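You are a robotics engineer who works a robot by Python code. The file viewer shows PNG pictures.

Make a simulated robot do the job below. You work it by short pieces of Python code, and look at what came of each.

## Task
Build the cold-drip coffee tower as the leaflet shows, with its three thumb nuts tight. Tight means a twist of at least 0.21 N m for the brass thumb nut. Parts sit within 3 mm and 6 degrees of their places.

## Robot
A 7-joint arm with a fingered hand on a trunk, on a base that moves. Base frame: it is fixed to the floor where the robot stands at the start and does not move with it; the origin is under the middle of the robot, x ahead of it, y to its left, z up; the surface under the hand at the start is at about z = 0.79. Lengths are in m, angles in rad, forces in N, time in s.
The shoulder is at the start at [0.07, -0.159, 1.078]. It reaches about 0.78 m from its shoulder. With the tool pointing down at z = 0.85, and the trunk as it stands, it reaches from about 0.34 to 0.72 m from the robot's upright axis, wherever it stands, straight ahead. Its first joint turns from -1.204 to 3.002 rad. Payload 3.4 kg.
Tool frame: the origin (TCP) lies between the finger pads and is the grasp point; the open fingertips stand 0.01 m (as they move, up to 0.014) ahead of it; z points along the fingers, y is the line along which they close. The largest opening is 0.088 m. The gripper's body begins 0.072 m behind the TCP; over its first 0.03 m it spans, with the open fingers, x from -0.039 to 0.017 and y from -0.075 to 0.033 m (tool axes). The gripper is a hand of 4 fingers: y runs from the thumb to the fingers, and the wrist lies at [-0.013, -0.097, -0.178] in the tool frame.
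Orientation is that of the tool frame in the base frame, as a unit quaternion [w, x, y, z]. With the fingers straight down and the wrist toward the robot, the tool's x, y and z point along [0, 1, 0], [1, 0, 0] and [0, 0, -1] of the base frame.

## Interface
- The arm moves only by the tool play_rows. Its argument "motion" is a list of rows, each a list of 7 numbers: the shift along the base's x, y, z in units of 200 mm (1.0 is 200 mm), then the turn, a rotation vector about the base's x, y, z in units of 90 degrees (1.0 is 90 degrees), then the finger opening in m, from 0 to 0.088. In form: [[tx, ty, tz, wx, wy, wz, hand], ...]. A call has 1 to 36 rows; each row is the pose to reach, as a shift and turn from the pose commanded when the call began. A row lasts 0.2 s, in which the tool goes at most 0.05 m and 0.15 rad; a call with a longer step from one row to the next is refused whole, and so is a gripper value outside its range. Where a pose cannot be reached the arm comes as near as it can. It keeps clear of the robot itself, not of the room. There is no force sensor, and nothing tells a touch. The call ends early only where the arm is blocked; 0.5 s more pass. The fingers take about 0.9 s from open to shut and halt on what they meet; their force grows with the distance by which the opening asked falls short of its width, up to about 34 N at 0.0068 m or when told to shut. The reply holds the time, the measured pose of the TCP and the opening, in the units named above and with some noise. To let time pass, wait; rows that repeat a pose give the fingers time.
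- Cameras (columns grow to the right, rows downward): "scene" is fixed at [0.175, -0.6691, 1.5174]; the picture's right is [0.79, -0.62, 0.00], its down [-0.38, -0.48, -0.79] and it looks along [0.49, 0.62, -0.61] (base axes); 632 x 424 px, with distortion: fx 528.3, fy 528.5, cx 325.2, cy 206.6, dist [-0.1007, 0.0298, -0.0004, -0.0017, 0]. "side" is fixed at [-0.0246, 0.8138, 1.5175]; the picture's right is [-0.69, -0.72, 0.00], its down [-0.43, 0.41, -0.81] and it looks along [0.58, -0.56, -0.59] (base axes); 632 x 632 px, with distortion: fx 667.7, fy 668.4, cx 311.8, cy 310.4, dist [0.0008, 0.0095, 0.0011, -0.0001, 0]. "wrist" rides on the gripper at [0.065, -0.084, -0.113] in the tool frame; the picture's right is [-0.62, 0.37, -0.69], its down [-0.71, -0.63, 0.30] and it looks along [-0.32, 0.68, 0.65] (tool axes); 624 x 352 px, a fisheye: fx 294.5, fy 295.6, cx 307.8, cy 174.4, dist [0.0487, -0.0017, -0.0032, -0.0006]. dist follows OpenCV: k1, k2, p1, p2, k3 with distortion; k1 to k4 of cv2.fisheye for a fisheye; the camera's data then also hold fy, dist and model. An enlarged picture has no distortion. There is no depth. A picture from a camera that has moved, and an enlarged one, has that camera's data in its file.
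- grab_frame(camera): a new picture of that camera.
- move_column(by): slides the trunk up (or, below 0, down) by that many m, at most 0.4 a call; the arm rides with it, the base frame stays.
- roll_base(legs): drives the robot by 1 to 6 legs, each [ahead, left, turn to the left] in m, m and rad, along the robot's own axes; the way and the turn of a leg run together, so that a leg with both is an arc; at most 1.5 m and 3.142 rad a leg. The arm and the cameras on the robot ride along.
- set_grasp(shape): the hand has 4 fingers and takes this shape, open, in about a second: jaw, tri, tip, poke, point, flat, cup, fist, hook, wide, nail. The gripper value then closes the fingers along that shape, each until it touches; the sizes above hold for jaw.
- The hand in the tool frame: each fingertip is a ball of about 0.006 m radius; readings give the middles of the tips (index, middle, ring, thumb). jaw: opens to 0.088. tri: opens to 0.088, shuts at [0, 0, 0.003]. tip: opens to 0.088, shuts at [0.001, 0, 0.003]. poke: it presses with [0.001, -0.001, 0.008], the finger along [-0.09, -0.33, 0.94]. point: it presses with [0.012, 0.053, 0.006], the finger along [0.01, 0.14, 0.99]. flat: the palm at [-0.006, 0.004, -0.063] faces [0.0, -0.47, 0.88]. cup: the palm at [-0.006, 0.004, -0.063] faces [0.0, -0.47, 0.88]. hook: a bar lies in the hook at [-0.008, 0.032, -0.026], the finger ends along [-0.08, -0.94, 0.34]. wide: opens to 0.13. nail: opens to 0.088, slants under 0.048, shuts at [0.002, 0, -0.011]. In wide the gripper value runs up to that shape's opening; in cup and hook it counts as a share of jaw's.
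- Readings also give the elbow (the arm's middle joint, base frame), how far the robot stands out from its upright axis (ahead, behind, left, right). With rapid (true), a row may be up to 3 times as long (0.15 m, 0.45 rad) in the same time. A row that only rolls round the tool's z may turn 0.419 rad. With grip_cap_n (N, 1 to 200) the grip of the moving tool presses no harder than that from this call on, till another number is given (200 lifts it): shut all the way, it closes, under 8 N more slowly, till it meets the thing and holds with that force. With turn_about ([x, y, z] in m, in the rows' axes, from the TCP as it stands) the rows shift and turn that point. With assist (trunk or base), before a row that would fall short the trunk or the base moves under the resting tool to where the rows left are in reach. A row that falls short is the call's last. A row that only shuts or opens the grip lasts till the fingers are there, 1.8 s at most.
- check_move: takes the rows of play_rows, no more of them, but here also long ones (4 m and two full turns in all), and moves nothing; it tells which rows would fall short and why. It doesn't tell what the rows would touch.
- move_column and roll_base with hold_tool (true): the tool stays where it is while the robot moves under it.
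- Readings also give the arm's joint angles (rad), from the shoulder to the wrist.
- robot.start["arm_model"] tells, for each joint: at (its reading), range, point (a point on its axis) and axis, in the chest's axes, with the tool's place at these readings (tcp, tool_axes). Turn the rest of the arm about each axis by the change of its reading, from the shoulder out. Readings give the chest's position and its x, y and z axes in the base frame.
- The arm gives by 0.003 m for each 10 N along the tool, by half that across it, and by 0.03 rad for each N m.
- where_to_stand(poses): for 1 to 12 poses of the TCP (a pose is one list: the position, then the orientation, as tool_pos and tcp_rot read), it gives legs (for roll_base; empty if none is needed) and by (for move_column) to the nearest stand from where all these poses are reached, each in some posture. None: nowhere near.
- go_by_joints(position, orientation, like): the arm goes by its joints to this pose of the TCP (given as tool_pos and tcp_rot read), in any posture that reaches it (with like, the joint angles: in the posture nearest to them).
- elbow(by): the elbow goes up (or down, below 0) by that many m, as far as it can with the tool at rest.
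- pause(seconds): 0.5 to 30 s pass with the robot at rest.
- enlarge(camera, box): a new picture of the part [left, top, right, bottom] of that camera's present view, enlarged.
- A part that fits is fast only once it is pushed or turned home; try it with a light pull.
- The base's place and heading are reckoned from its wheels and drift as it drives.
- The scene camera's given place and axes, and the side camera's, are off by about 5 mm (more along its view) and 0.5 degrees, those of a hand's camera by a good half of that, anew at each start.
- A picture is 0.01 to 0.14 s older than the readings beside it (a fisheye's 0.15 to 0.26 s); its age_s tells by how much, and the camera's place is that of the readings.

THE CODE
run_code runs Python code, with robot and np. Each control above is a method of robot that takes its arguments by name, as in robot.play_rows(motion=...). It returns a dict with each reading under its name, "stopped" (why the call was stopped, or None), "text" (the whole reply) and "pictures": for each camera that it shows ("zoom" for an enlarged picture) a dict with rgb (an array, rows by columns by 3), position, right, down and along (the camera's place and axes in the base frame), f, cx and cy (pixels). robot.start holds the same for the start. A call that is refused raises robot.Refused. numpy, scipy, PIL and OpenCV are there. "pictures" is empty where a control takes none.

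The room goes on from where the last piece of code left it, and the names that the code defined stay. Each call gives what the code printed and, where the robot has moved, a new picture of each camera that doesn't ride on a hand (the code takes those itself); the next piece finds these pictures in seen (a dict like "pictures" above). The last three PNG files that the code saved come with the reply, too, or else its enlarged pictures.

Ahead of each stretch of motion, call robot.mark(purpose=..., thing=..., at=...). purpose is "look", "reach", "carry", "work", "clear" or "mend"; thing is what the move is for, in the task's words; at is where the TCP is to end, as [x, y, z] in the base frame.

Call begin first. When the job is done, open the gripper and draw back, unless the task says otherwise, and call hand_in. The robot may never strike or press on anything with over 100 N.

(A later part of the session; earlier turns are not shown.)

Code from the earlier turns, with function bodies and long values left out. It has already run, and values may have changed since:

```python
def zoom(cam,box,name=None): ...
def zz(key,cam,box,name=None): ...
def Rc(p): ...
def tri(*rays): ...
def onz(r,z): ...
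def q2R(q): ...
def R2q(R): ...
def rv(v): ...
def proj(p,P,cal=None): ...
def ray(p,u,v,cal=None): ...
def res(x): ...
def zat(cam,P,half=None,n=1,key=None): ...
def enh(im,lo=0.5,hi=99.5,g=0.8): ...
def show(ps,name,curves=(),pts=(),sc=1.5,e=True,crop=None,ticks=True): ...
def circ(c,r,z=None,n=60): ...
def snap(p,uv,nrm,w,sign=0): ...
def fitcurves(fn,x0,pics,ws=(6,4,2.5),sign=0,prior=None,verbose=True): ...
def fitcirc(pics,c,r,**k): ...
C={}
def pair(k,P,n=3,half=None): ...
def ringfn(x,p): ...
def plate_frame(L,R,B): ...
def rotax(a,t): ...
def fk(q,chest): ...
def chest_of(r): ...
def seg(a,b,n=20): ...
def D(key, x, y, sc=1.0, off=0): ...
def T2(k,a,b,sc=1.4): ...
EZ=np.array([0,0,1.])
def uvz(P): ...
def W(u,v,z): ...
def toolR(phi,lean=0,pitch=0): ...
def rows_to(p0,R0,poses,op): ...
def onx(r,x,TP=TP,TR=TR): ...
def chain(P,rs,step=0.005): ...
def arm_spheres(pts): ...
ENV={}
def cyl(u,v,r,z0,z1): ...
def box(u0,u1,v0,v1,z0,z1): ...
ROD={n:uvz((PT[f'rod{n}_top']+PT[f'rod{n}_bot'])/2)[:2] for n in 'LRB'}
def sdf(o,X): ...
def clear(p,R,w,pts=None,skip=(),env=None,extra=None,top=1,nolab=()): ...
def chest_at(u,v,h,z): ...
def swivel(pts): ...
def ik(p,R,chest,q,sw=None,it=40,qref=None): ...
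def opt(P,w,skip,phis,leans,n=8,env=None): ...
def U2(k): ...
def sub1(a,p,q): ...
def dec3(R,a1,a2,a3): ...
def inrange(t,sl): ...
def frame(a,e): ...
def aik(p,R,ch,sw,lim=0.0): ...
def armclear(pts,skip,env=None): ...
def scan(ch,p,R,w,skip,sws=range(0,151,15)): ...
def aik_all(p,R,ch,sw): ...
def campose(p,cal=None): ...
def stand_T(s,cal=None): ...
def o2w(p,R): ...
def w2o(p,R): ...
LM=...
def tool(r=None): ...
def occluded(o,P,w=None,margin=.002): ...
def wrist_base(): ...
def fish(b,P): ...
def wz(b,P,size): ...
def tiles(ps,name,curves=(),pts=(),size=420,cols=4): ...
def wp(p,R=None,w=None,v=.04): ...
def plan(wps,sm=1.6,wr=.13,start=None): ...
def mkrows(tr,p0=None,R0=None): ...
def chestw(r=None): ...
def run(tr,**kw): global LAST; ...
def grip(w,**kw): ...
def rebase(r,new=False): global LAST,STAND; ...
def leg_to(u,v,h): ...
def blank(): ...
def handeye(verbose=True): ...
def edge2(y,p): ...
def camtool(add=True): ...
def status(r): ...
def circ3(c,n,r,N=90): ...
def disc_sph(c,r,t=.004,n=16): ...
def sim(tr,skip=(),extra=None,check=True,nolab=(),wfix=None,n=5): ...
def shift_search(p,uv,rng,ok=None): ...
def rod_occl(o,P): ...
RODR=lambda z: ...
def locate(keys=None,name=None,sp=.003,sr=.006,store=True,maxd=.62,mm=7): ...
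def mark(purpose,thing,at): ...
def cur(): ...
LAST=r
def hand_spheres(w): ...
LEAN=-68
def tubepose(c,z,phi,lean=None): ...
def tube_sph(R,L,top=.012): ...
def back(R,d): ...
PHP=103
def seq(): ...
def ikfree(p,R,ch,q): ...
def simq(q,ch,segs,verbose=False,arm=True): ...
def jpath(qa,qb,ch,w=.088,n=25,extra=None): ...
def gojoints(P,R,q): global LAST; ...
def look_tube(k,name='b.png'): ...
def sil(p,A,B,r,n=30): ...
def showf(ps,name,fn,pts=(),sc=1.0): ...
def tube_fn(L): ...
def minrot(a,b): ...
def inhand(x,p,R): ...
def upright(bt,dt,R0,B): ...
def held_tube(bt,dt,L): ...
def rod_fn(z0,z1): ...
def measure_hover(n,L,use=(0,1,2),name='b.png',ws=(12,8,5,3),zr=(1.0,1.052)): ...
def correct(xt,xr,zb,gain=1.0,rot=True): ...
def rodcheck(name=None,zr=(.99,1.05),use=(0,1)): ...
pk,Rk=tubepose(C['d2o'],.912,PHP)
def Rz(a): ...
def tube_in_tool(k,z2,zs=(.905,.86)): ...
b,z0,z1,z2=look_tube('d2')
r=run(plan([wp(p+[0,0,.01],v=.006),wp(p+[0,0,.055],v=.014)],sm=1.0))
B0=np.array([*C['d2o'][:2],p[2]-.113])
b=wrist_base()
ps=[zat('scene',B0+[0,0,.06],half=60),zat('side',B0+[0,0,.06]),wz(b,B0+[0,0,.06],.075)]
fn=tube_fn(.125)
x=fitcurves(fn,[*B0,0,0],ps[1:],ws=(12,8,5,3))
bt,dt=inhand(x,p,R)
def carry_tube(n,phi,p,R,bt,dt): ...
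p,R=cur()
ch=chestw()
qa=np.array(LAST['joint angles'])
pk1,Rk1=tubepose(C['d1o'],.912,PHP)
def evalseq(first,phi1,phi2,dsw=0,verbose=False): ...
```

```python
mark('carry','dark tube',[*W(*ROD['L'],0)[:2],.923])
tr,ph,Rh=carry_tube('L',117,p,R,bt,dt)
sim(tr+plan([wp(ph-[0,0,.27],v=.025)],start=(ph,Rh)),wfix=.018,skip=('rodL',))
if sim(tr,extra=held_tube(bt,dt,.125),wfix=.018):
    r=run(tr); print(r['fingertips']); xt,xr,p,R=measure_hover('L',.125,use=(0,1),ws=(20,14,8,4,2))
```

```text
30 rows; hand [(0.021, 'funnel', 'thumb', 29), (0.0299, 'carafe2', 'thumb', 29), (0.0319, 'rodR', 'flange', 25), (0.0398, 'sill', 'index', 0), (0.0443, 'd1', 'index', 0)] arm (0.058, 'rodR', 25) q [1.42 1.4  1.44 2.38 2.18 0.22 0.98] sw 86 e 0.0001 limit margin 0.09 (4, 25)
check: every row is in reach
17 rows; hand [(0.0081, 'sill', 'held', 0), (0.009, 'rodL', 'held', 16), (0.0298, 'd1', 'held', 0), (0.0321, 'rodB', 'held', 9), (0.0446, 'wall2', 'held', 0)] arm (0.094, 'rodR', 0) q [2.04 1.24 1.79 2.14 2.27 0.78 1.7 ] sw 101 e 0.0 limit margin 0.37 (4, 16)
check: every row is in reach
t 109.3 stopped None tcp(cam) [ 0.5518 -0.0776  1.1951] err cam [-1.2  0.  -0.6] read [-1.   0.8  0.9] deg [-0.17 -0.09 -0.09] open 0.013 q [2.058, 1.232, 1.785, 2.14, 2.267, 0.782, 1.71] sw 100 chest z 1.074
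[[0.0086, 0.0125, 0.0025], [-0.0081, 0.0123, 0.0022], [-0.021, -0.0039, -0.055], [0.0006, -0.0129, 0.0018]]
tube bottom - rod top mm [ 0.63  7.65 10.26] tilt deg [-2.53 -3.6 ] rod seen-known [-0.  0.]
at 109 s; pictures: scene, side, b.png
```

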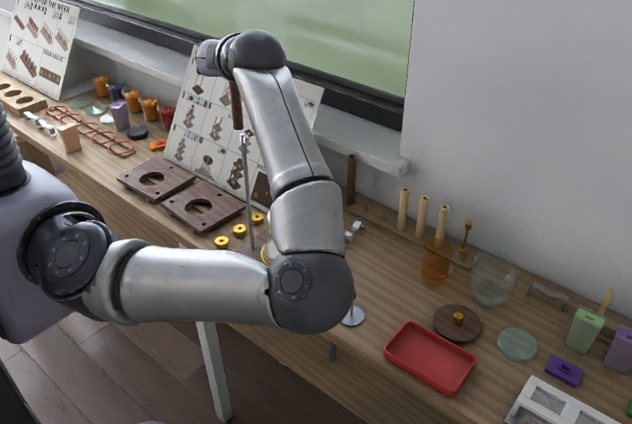

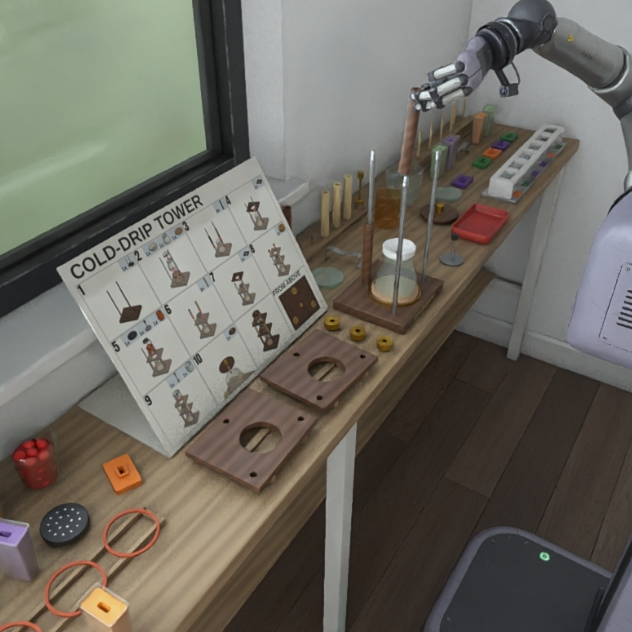

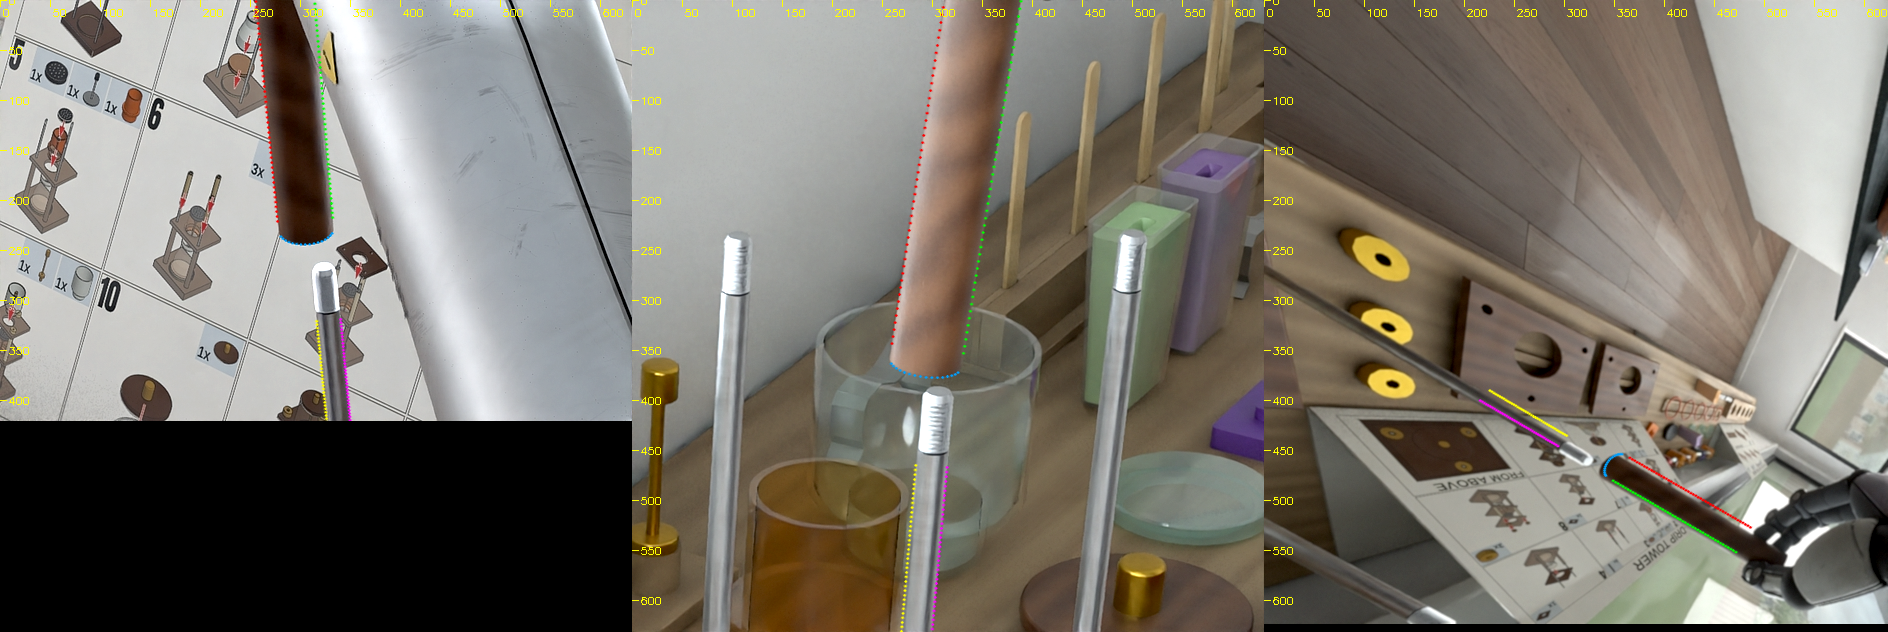

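```python
print(inhand(xt,p,R),bt,dt); bt,dt=inhand(xt,p,R)
p1,R1=correct(xt,xr,1.0775)
r=run(plan([wp(p1,R1,v=.004)],sm=1.0)); print(r['fingertips'])
xt,xr,p,R=measure_hover('L',.125,use=(0,1),ws=(14,8,4,2)); print(inhand(xt,p,R))
```

```text
(array([0.0988, 0.0022, 0.0533]), array([-0.8819, -0.0134, -0.4712])) [ 0.1024 -0.0042  0.0494] [-0.9115  0.026  -0.4105]
t 110.3 stopped None tcp(cam) [ 0.5559 -0.0781  1.1902] err cam [-1.4  0.1 -0.2] read [ 0.1 -0.3  0.5] deg [ 0.32 -0.17 -0.12] open 0.0135 q [2.075, 1.192, 1.77, 2.096, 2.262, 0.853, 1.728] sw 100 chest z 1.074
[[0.0071, 0.0109, 0.0044], [-0.0081, 0.0123, 0.0022], [-0.021, -0.0039, -0.055], [0.0, -0.0136, 0.0014]]
tube bottom - rod top mm [ 2.32 -1.2   4.85] tilt deg [-1.21  0.77] rod seen-known [0.  0.1]
(array([ 0.0983, -0.0008,  0.0545]), array([-0.8782,  0.0152, -0.478 ]))
at 110 s; pictures: scene, side, b.png
```

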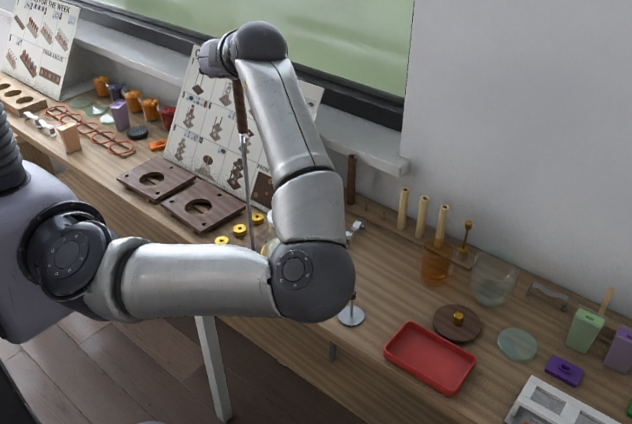

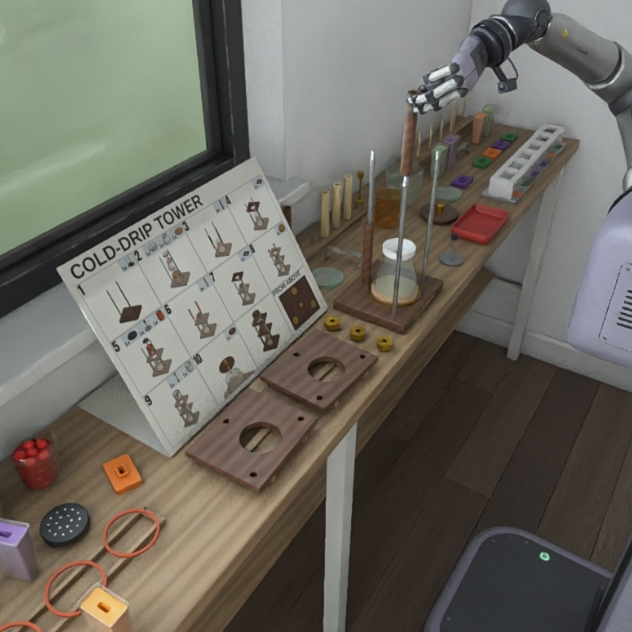

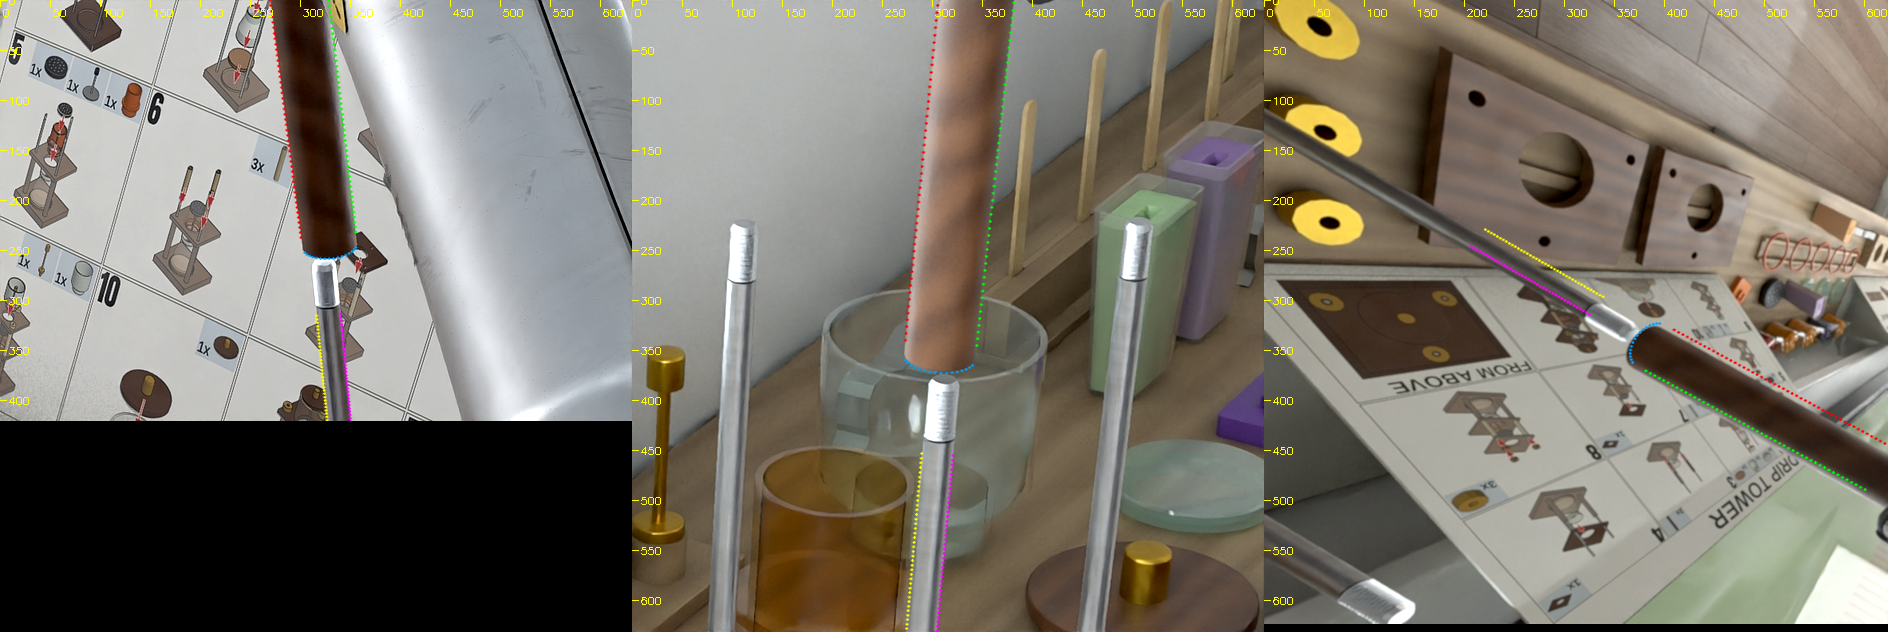

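```python
bt,dt=inhand(xt,p,R); p1,R1=correct(xt,xr,1.0755)
r=run(plan([wp(p1,R1,v=.004)],sm=1.0)); print(r['fingertips'])
xt,xr,p,R=measure_hover('L',.125,use=(0,1),ws=(10,6,4,2))
if np.linalg.norm(xt[:2]-xr)<.0013:
    bt,dt=inhand(xt,p,R); p,R=cur(); d=np.r_[(xr-xt[:2])*.5,0]
    r=run(plan([wp(p+d+[0,0,-.003],v=.003),wp(p+d+[0,0,-.018],v=.005)],sm=1.0)); print(r['fingertips'])
    xt,xr,p,R=measure_hover('L',.125,use=(0,1),ws=(10,6,3,2),zr=(1.0,1.045)); print(inhand(xt,p,R)[0]-bt)
```

```text
t 111.1 stopped None tcp(cam) [ 0.5572 -0.079   1.1895] err cam [-0.1 -0.5  1.4] read [-1.5 -0.8 -0.7] deg [-0.09  0.09 -0.05] open 0.0135 q [2.07, 1.192, 1.768, 2.087, 2.279, 0.86, 1.73] sw 100 chest z 1.074
[[0.0071, 0.0109, 0.0044], [-0.0081, 0.0123, 0.0022], [-0.021, -0.0039, -0.055], [0.0, -0.0136, 0.0014]]
tube bottom - rod top mm [ 0.12 -1.91  2.2 ] tilt deg [0.16 0.6 ] rod seen-known [0.1 0.1]
at 111 s; pictures: scene, side, b.png
```

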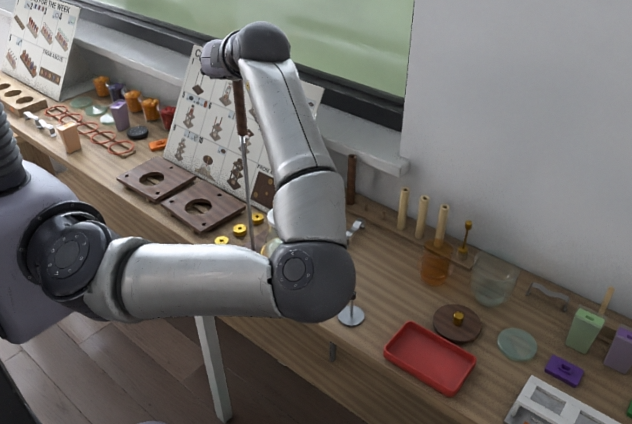

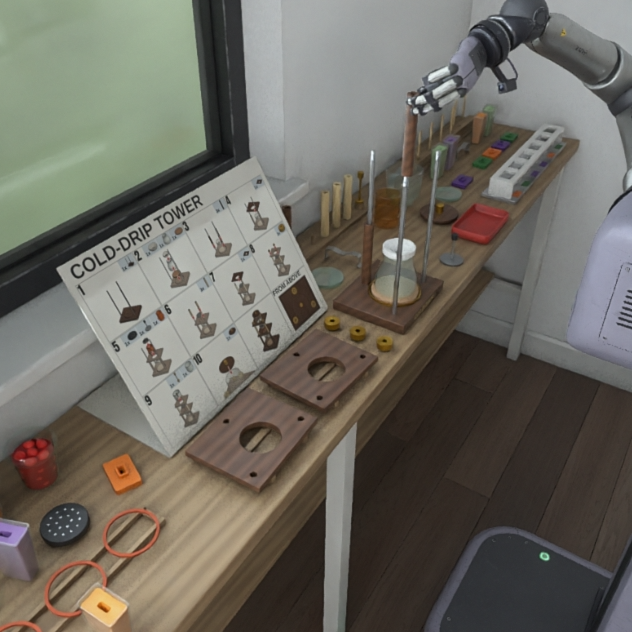

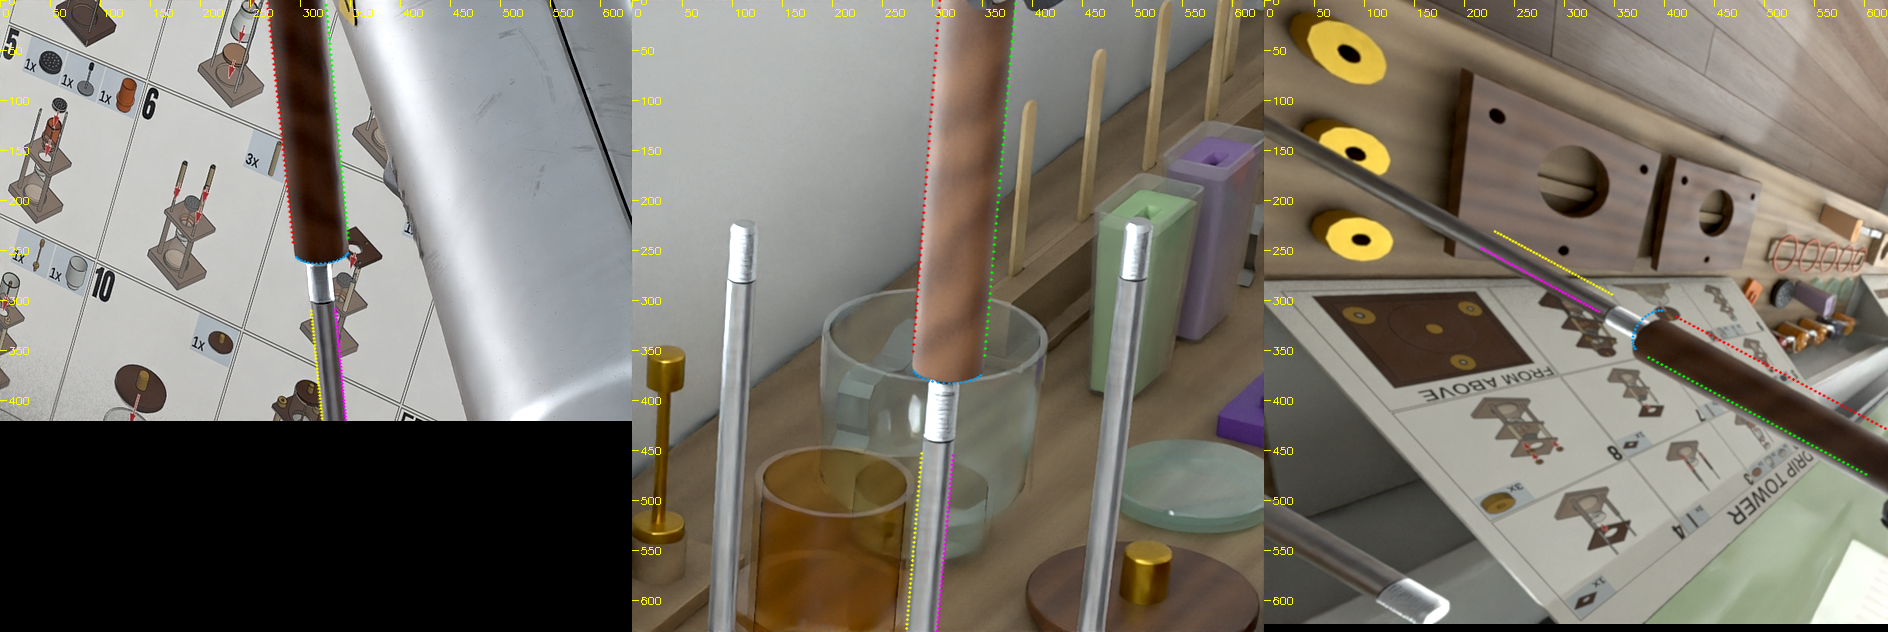

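```python
bt,dt=inhand(xt,p,R); p,R=cur(); d=np.r_[(xr-xt[:2])*.8,0]
r=run(plan([wp(p+d+[0,0,-.001],v=.002),wp(p+d+[0,0,-.017],v=.005)],sm=1.0)); print(r['fingertips'])
xt,xr,p,R=measure_hover('L',.125,use=(0,1),ws=(10,6,3,2),zr=(1.0,1.045)); print(inhand(xt,p,R)[0]-bt)
```

```text
t 112.7 stopped None tcp(cam) [ 0.5579 -0.0767  1.1727] err cam [0.7 0.2 1.7] read [ 1.6 -0.7 -0.3] deg [-0.17  0.1  -0.03] open 0.0135 q [2.046, 1.215, 1.745, 2.131, 2.258, 0.82, 1.719] sw 99 chest z 1.074
[[0.0071, 0.0109, 0.0044], [-0.0081, 0.0123, 0.0022], [-0.021, -0.0039, -0.055], [0.0, -0.0136, 0.0014]]
tube bottom - rod top mm [  0.72  -0.06 -13.87] tilt deg [0.2  0.76] rod seen-known [0.1 0.1]
[-0.0005 -0.0001 -0.0005]
at 113 s; pictures: scene, side, b.png
```

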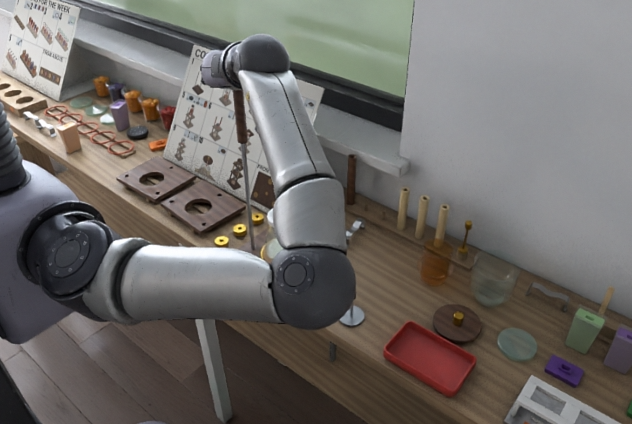

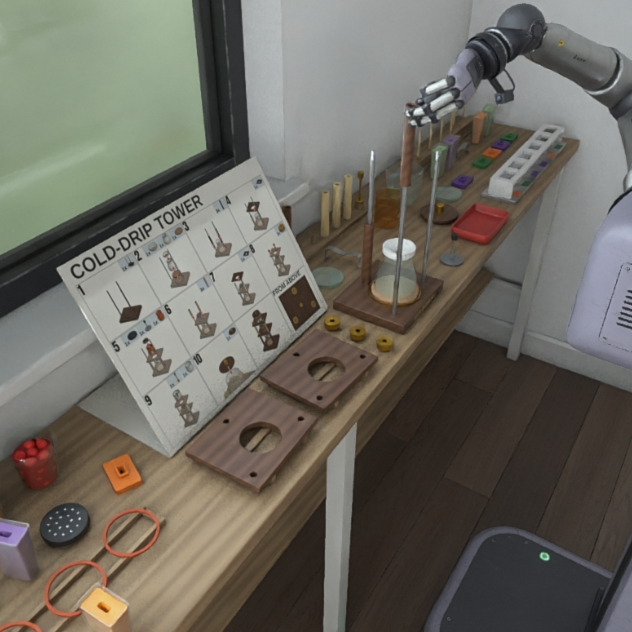

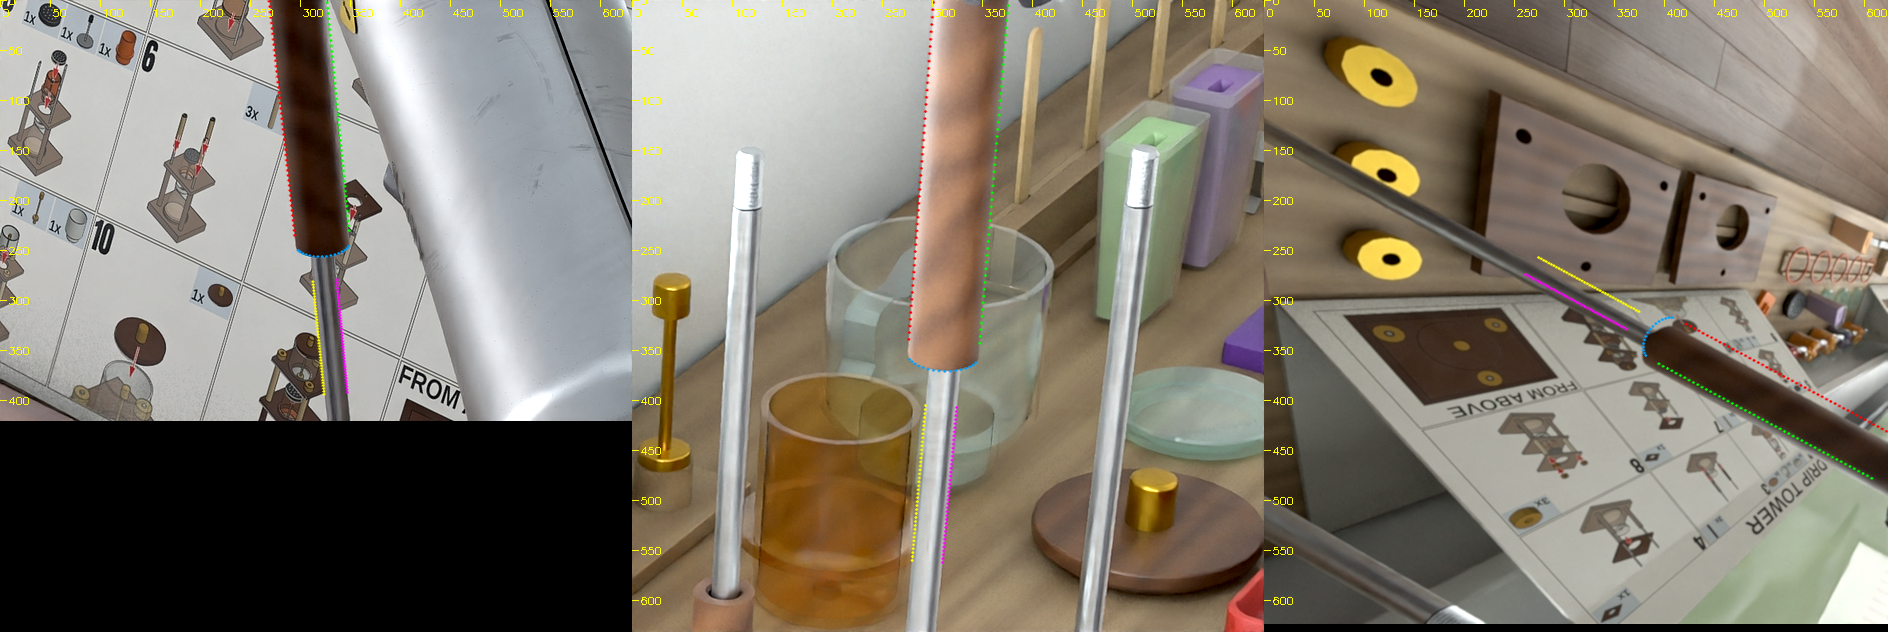

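```python
def slide_home(xt,xr,n,zseat,gap=.0025,cap=5):
    p1,R1=correct(xt,xr,xt[2]-.03); pd=p1-[0,0,xt[2]-.03-zseat-gap]
    tr=plan([wp(p1,R1,v=.012),wp(pd+[0,0,.012],v=.022),wp(pd,v=.008)],sm=1.2)
    if sim(tr,wfix=.018): r=run(tr,grip_cap_n=cap); return r
r=slide_home(xt,xr,'L',.8096)
if r:
    mark('clear','dark tube',cur()[0]+[0,0,.18]); r=grip(.033); print(r['fingertips'])
    n='L'; p,R=o2w(*camtool(False)); ps=[zat('scene',W(*ROD[n],.88),half=60),zat('side',W(*ROD[n],.87)),wz(wrist_base(),p,.06)]; show(ps,'a.png',[circ(W(*ROD[n],.9346),.009,n=30),circ(W(*ROD[n],.8096),.009,n=30)],sc=1.0)
```

```text
15 rows; hand [(0.0038, 'rodL', 'index', 6), (0.0184, 'funnel', 'thumb', 14), (0.0262, 'rodR', 'flange', 9), (0.0273, 'carafe2', 'thumb', 14), (0.0529, 'carafe', 'thumb', 14)] arm (0.049, 'rodR', 10) q [1.52 1.38 1.4  2.36 2.05 0.29 1.2 ] sw 86 e 0.0001 limit margin 0.12 (4, 10)
check: every row is in reach
t 116.0 stopped None tcp(cam) [ 0.5561 -0.0778  0.9244] err cam [-0.   0.6  0.3] read [-0.5  1.4  1.2] deg [ 0.19  0.06 -0.11] open 0.0119 q [1.562, 1.379, 1.351, 2.367, 2.075, 0.279, 1.183] sw 86 chest z 1.074
t 117.4 stopped None tcp(cam) [ 0.5559 -0.0779  0.9244] err cam [-0.2  0.5  0.4] read [-0.6  1.5  1.3] deg [ 0.16  0.08 -0.1 ] open 0.031 q [1.562, 1.379, 1.351, 2.367, 2.075, 0.281, 1.185] sw 86 chest z 1.074
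[[0.007, 0.0218, 0.0043], [-0.0066, 0.0238, 0.0045], [-0.0207, -0.0056, -0.0467], [0.0006, -0.0226, 0.003]]
at 117 s; pictures: scene, side, a.png
```

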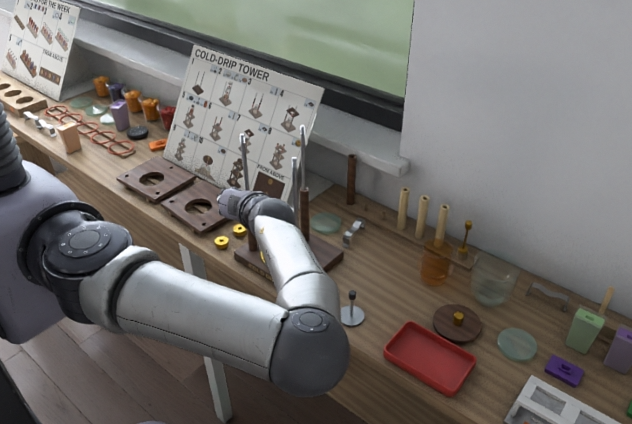

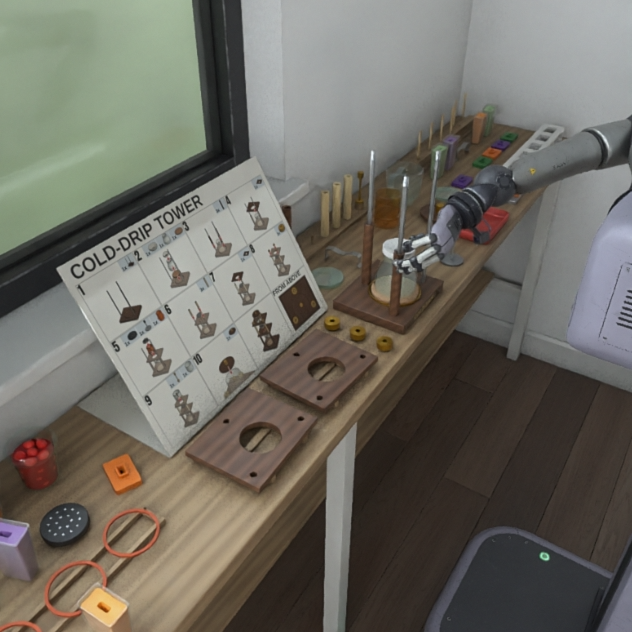

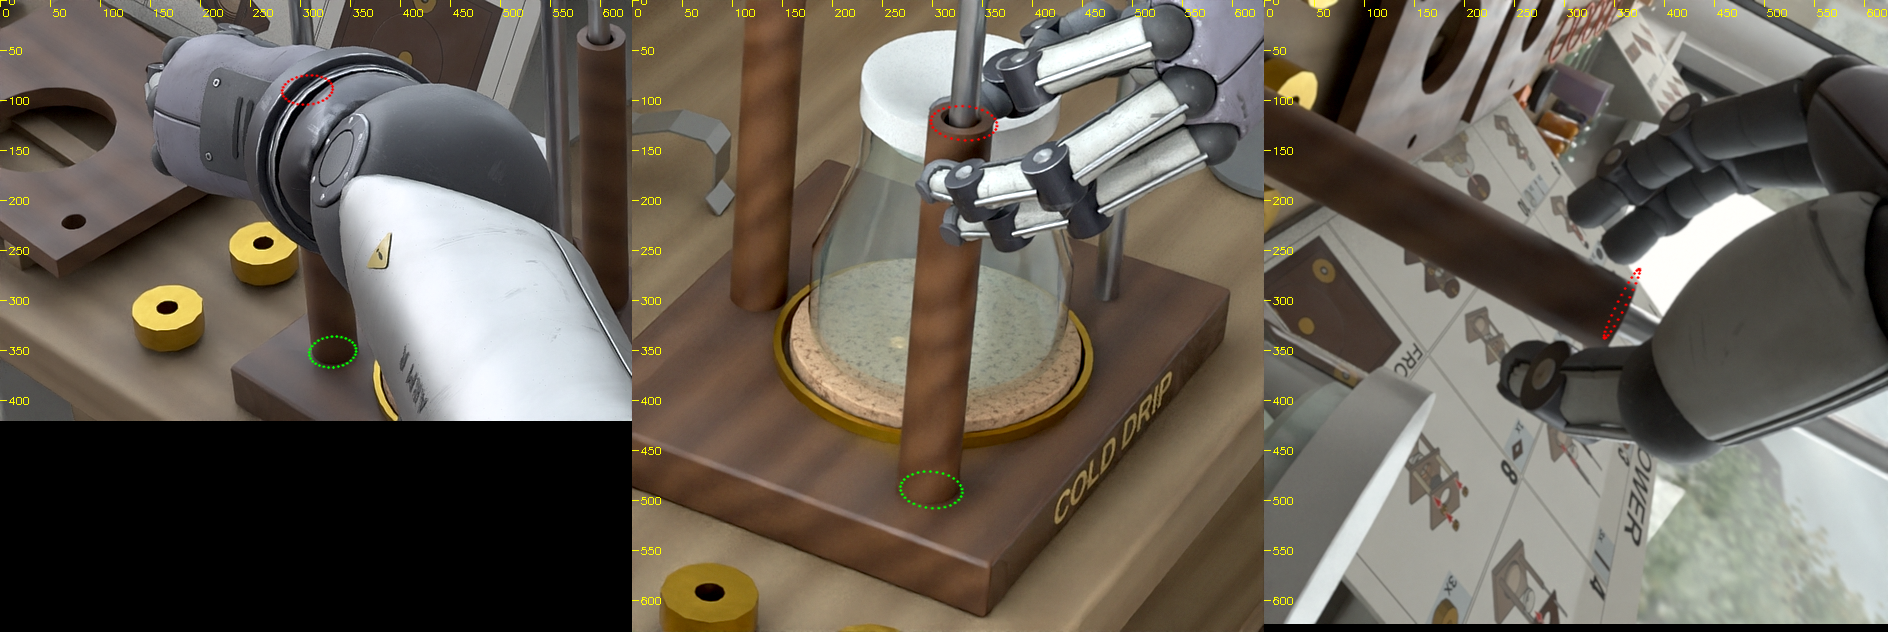

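```python
ENV['tL']=cyl(*ROD['L'],.009,.8,.9346)
p,R=cur(); pk,Rk=tubepose(C['d1o'],.912,105); pre=pk+back(Rk,.03)+[0,0,.008]
mark('reach','dark tube',pk)
tr=plan([wp(p+[0,0,.03],v=.015),wp(p+[0,0,.205],v=.04),wp(W(.66,-.14,1.145),toolR(112,LEAN),v=.04),wp(W(.755,-.17,1.13),Rk,v=.04),wp(pre+back(Rk,.012)+[0,0,.05],Rk,v=.04),wp(pre,v=.018)],sm=1.5)
if sim(tr,n=6):
    pass
t4,ph4,Rh4=carry_tube('R',110,pk+[0,0,.055],Rk,bt,dt)
print(simq(np.array(LAST['joint angles']),chestw(),[('to',tr,0),('in',plan([wp(pk),wp(pk+[0,0,.055])],start=(pre,Rk)),0),('carry2',t4,0),('down2',plan([wp(ph4-[0,0,.27],v=.025)],start=(ph4,Rh4)),0)],verbose=True)); blank()
```

```text
21 rows; hand [(0.0058, 'rodL', 'ring', 0), (0.0063, 'tL', 'index', 0), (0.0174, 'funnel', 'thumb', 0), (0.0198, 'd1', 'middle', 20), (0.0262, 'rodR', 'flange', 0), (0.0269, 'carafe2', 'thumb', 0)] arm (0.049, 'rodR', 0) q [1.31 0.9  1.7  1.46 2.45 0.44 0.7 ] sw 93 e 0.0001 limit margin 0.13 (4, 3)
check: every row is in reach
    to [1.31 0.9  1.7  1.46 2.45 0.44 0.7 ] sw 93 margin 0.13 j 4 arm 0.062 elbow [ 0.3957 -0.3954  1.0285]
    in [1.44 0.81 1.68 1.33 2.43 0.52 0.79] sw 94 margin 0.41 j 5 arm 0.066 elbow [ 0.4179 -0.3766  1.0506]
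    carry2 [2.2  1.46 1.67 2.   2.4  1.06 1.54] sw 111 margin 0.44 j 5 arm 0.235 elbow [ 0.2528 -0.4675  1.1126]
    down2 [1.83 1.73 1.13 2.28 2.43 0.55 0.76] sw 88 margin 0.21 j 4 arm 0.131 elbow [ 0.1897 -0.4728  1.058 ]
(0.13, ('to', 4), 0.062, 0.0003, 0.13)
at 117 s; pictures: scene, side
```

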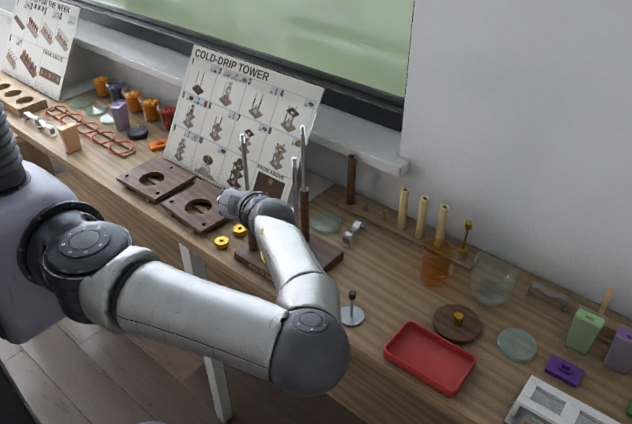

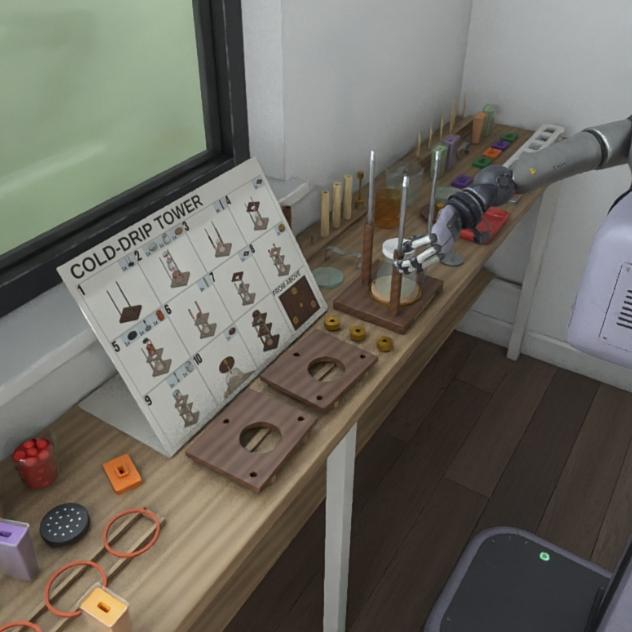

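```python
q1=p+back(R,.004)
tr=plan([wp(q1+[0,0,.03],v=.015),wp(q1+[0,0,.205],v=.04),wp(W(.66,-.14,1.145),toolR(112,LEAN),v=.04),wp(W(.755,-.17,1.13),Rk,v=.04),wp(pre+back(Rk,.012)+[0,0,.05],Rk,v=.04),wp(pre,v=.018),wp(pk+W(.0003,0,-.0005),v=.01)],sm=1.5)
if sim(tr,n=8):
    r=run(tr); b,z0,z1,z2=look_tube('d1'); x,pa=tube_in_tool('d1',z2)
```

```text
24 rows; hand [(0.0061, 'd1', 'thumb', 23), (0.0063, 'tL', 'index', 0), (0.0064, 'rodL', 'ring', 0), (0.0078, 'sill', 'thumb', 23), (0.0174, 'funnel', 'thumb', 0), (0.0266, 'rodR', 'flange', 0), (0.0269, 'carafe2', 'thumb', 0), (0.0325, 'rodB', 'palm', 14)] arm (0.05, 'rodR', 0) q [1.29 0.78 1.74 1.28 2.47 0.5  0.64] sw 96 e 0.0001 limit margin 0.11 (4, 3)
check: every row is in reach
t 122.5 stopped None tcp(cam) [ 0.8154 -0.1241  0.9121] err cam [-1.7  0.3  0.6] read [-0.8 -0.5  0.3] deg [ 0.03  0.15 -0.01] open 0.0312 q [1.281, 0.787, 1.763, 1.29, 2.433, 0.508, 0.668] sw 97 chest z 1.0719
seen minus known [-0.0007 -0.0001  0.    ] tube in tool [-0.0014 -0.0015  0.0034] tcp z 0.9121
at 123 s; pictures: scene, side, b.png
```

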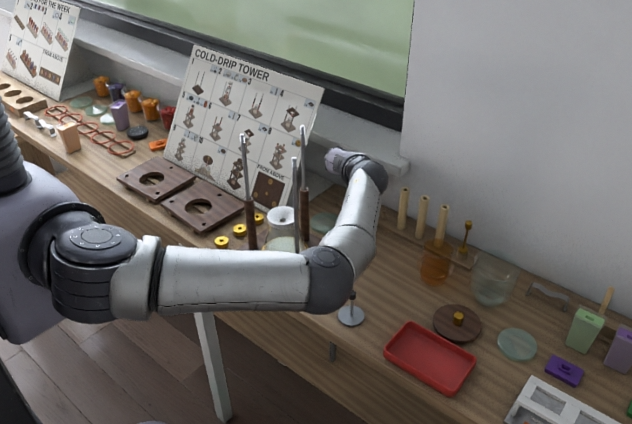

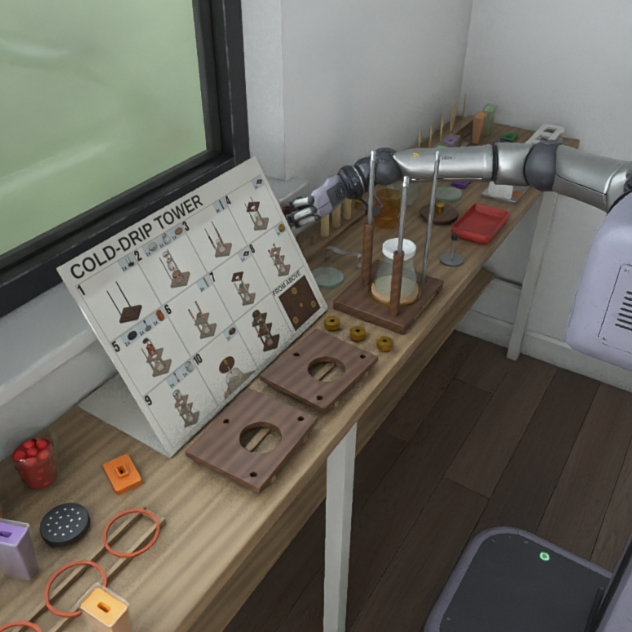

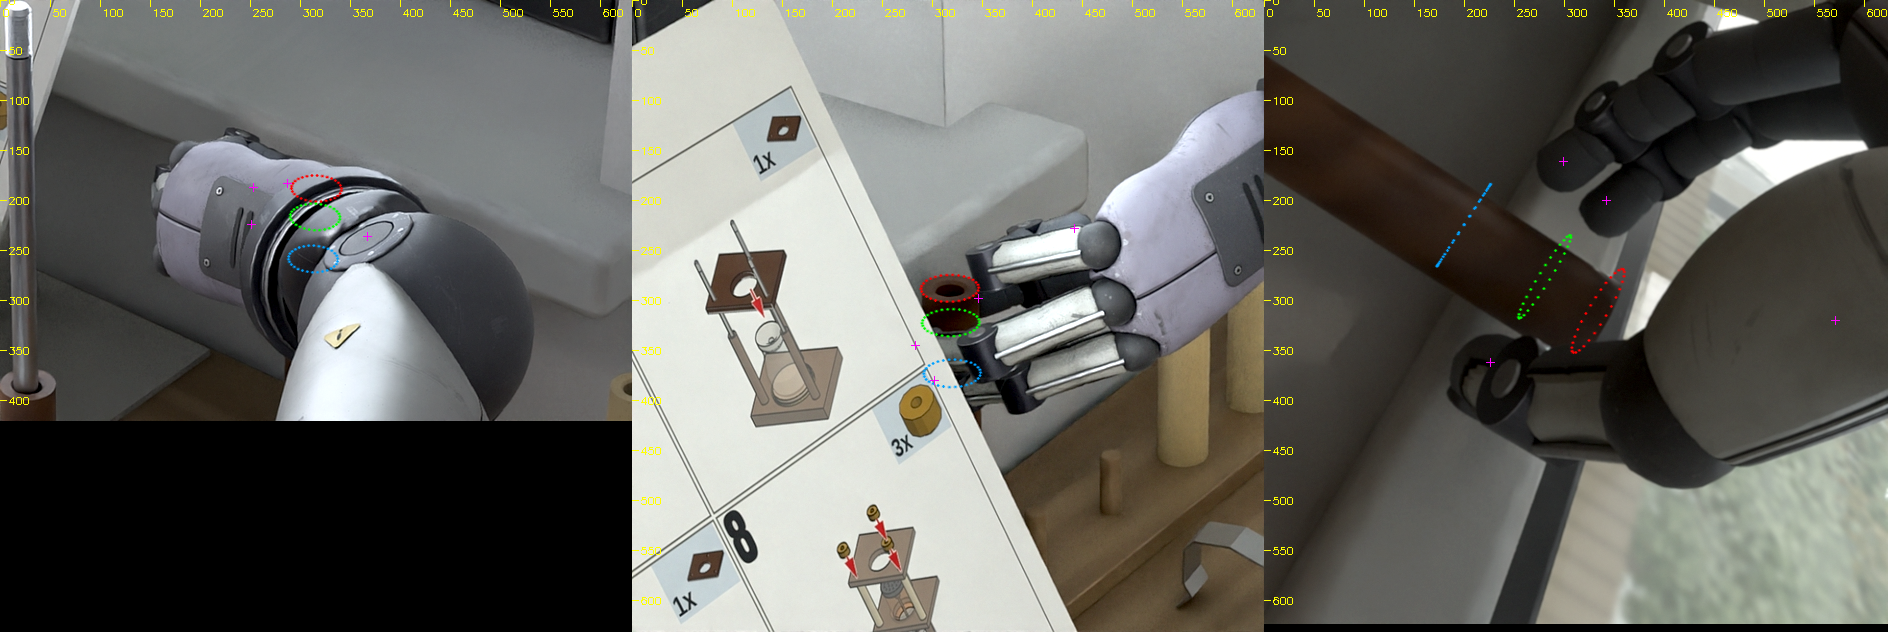

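```python
r=grip(0.0,grip_cap_n=8); print(r['fingertips'])
mark('carry','dark tube',[*W(*ROD['R'],0)[:2],.923])
ENV.pop('d1'); LM.pop('d1o')
p,R=cur(); pa,Ra=o2w(*camtool(False)); bt=(np.array([*C['d1o'][:2],.799])-pa)@Ra; dt=EZ@Ra
ph,Rh=upright(bt,dt,toolR(110,LEAN),W(*ROD['R'],1.084))
tr=plan([wp(p+[0,0,.01],v=.006),wp(p+[0,0,.04],v=.014),wp(p+back(R,.02)+[0,0,.13],v=.03),wp(W(.74,-.19,1.19),toolR(108,LEAN),v=.04),wp(ph+[0,0,.03]+W(.06,-.01,0),Rh,v=.04),wp(ph+[0,0,.015],v=.025),wp(ph,v=.01)],sm=1.5)
if r['opening']>.009 and sim(tr,extra=held_tube(bt,dt,.125),wfix=.018,skip=('strip',)):
    r=run(tr); print(r['fingertips']); xt,xr,p,R=measure_hover('R',.125,use=(0,1),ws=(20,14,8,4,2))
```

```text
t 124.9 stopped None tcp(cam) [ 0.8157 -0.1243  0.9134] err cam [-1.4  0.1  1.9] read [-0.4  0.6  0.8] deg [0.07 0.1  0.08] open 0.0127 q [1.283, 0.789, 1.763, 1.292, 2.433, 0.508, 0.67] sw 97 chest z 1.072
[[0.0083, 0.0109, 0.0036], [-0.0074, 0.0121, 0.0027], [-0.0209, -0.0047, -0.0555], [0.0002, -0.0134, 0.0022]]
21 rows; hand [(0.0085, 'sill', 'held', 1), (0.0089, 'table', 'held', 0), (0.011, 'rodR', 'held', 20), (0.0464, 'wall2', 'held', 0), (0.0506, 'leaf', 'middle', 4)] arm (0.064, 'rodR', 0) q [2.09 1.52 1.79 2.07 2.4  0.98 1.47] sw 112 e 0.0 limit margin 0.43 (5, 0)
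check: every row is in reach
t 130.3 stopped None tcp(cam) [ 0.553  -0.1964  1.1968] err cam [ 0.   1.  -1.6] read [0.3 1.5 0.8] deg [-0.09  0.03 -0.03] open 0.0126 q [2.119, 1.517, 1.751, 2.068, 2.4, 0.972, 1.47] sw 112 chest z 1.0742
[[0.0065, 0.0105, 0.0032], [-0.0074, 0.0121, 0.0027], [-0.0205, -0.0042, -0.0571], [0.0002, -0.0134, 0.0022]]
tube bottom - rod top mm [ 2.57 -2.1  12.67] tilt deg [-0.91 -3.06] rod seen-known [-1.   2.5]
at 130 s; pictures: scene, side, b.png
```

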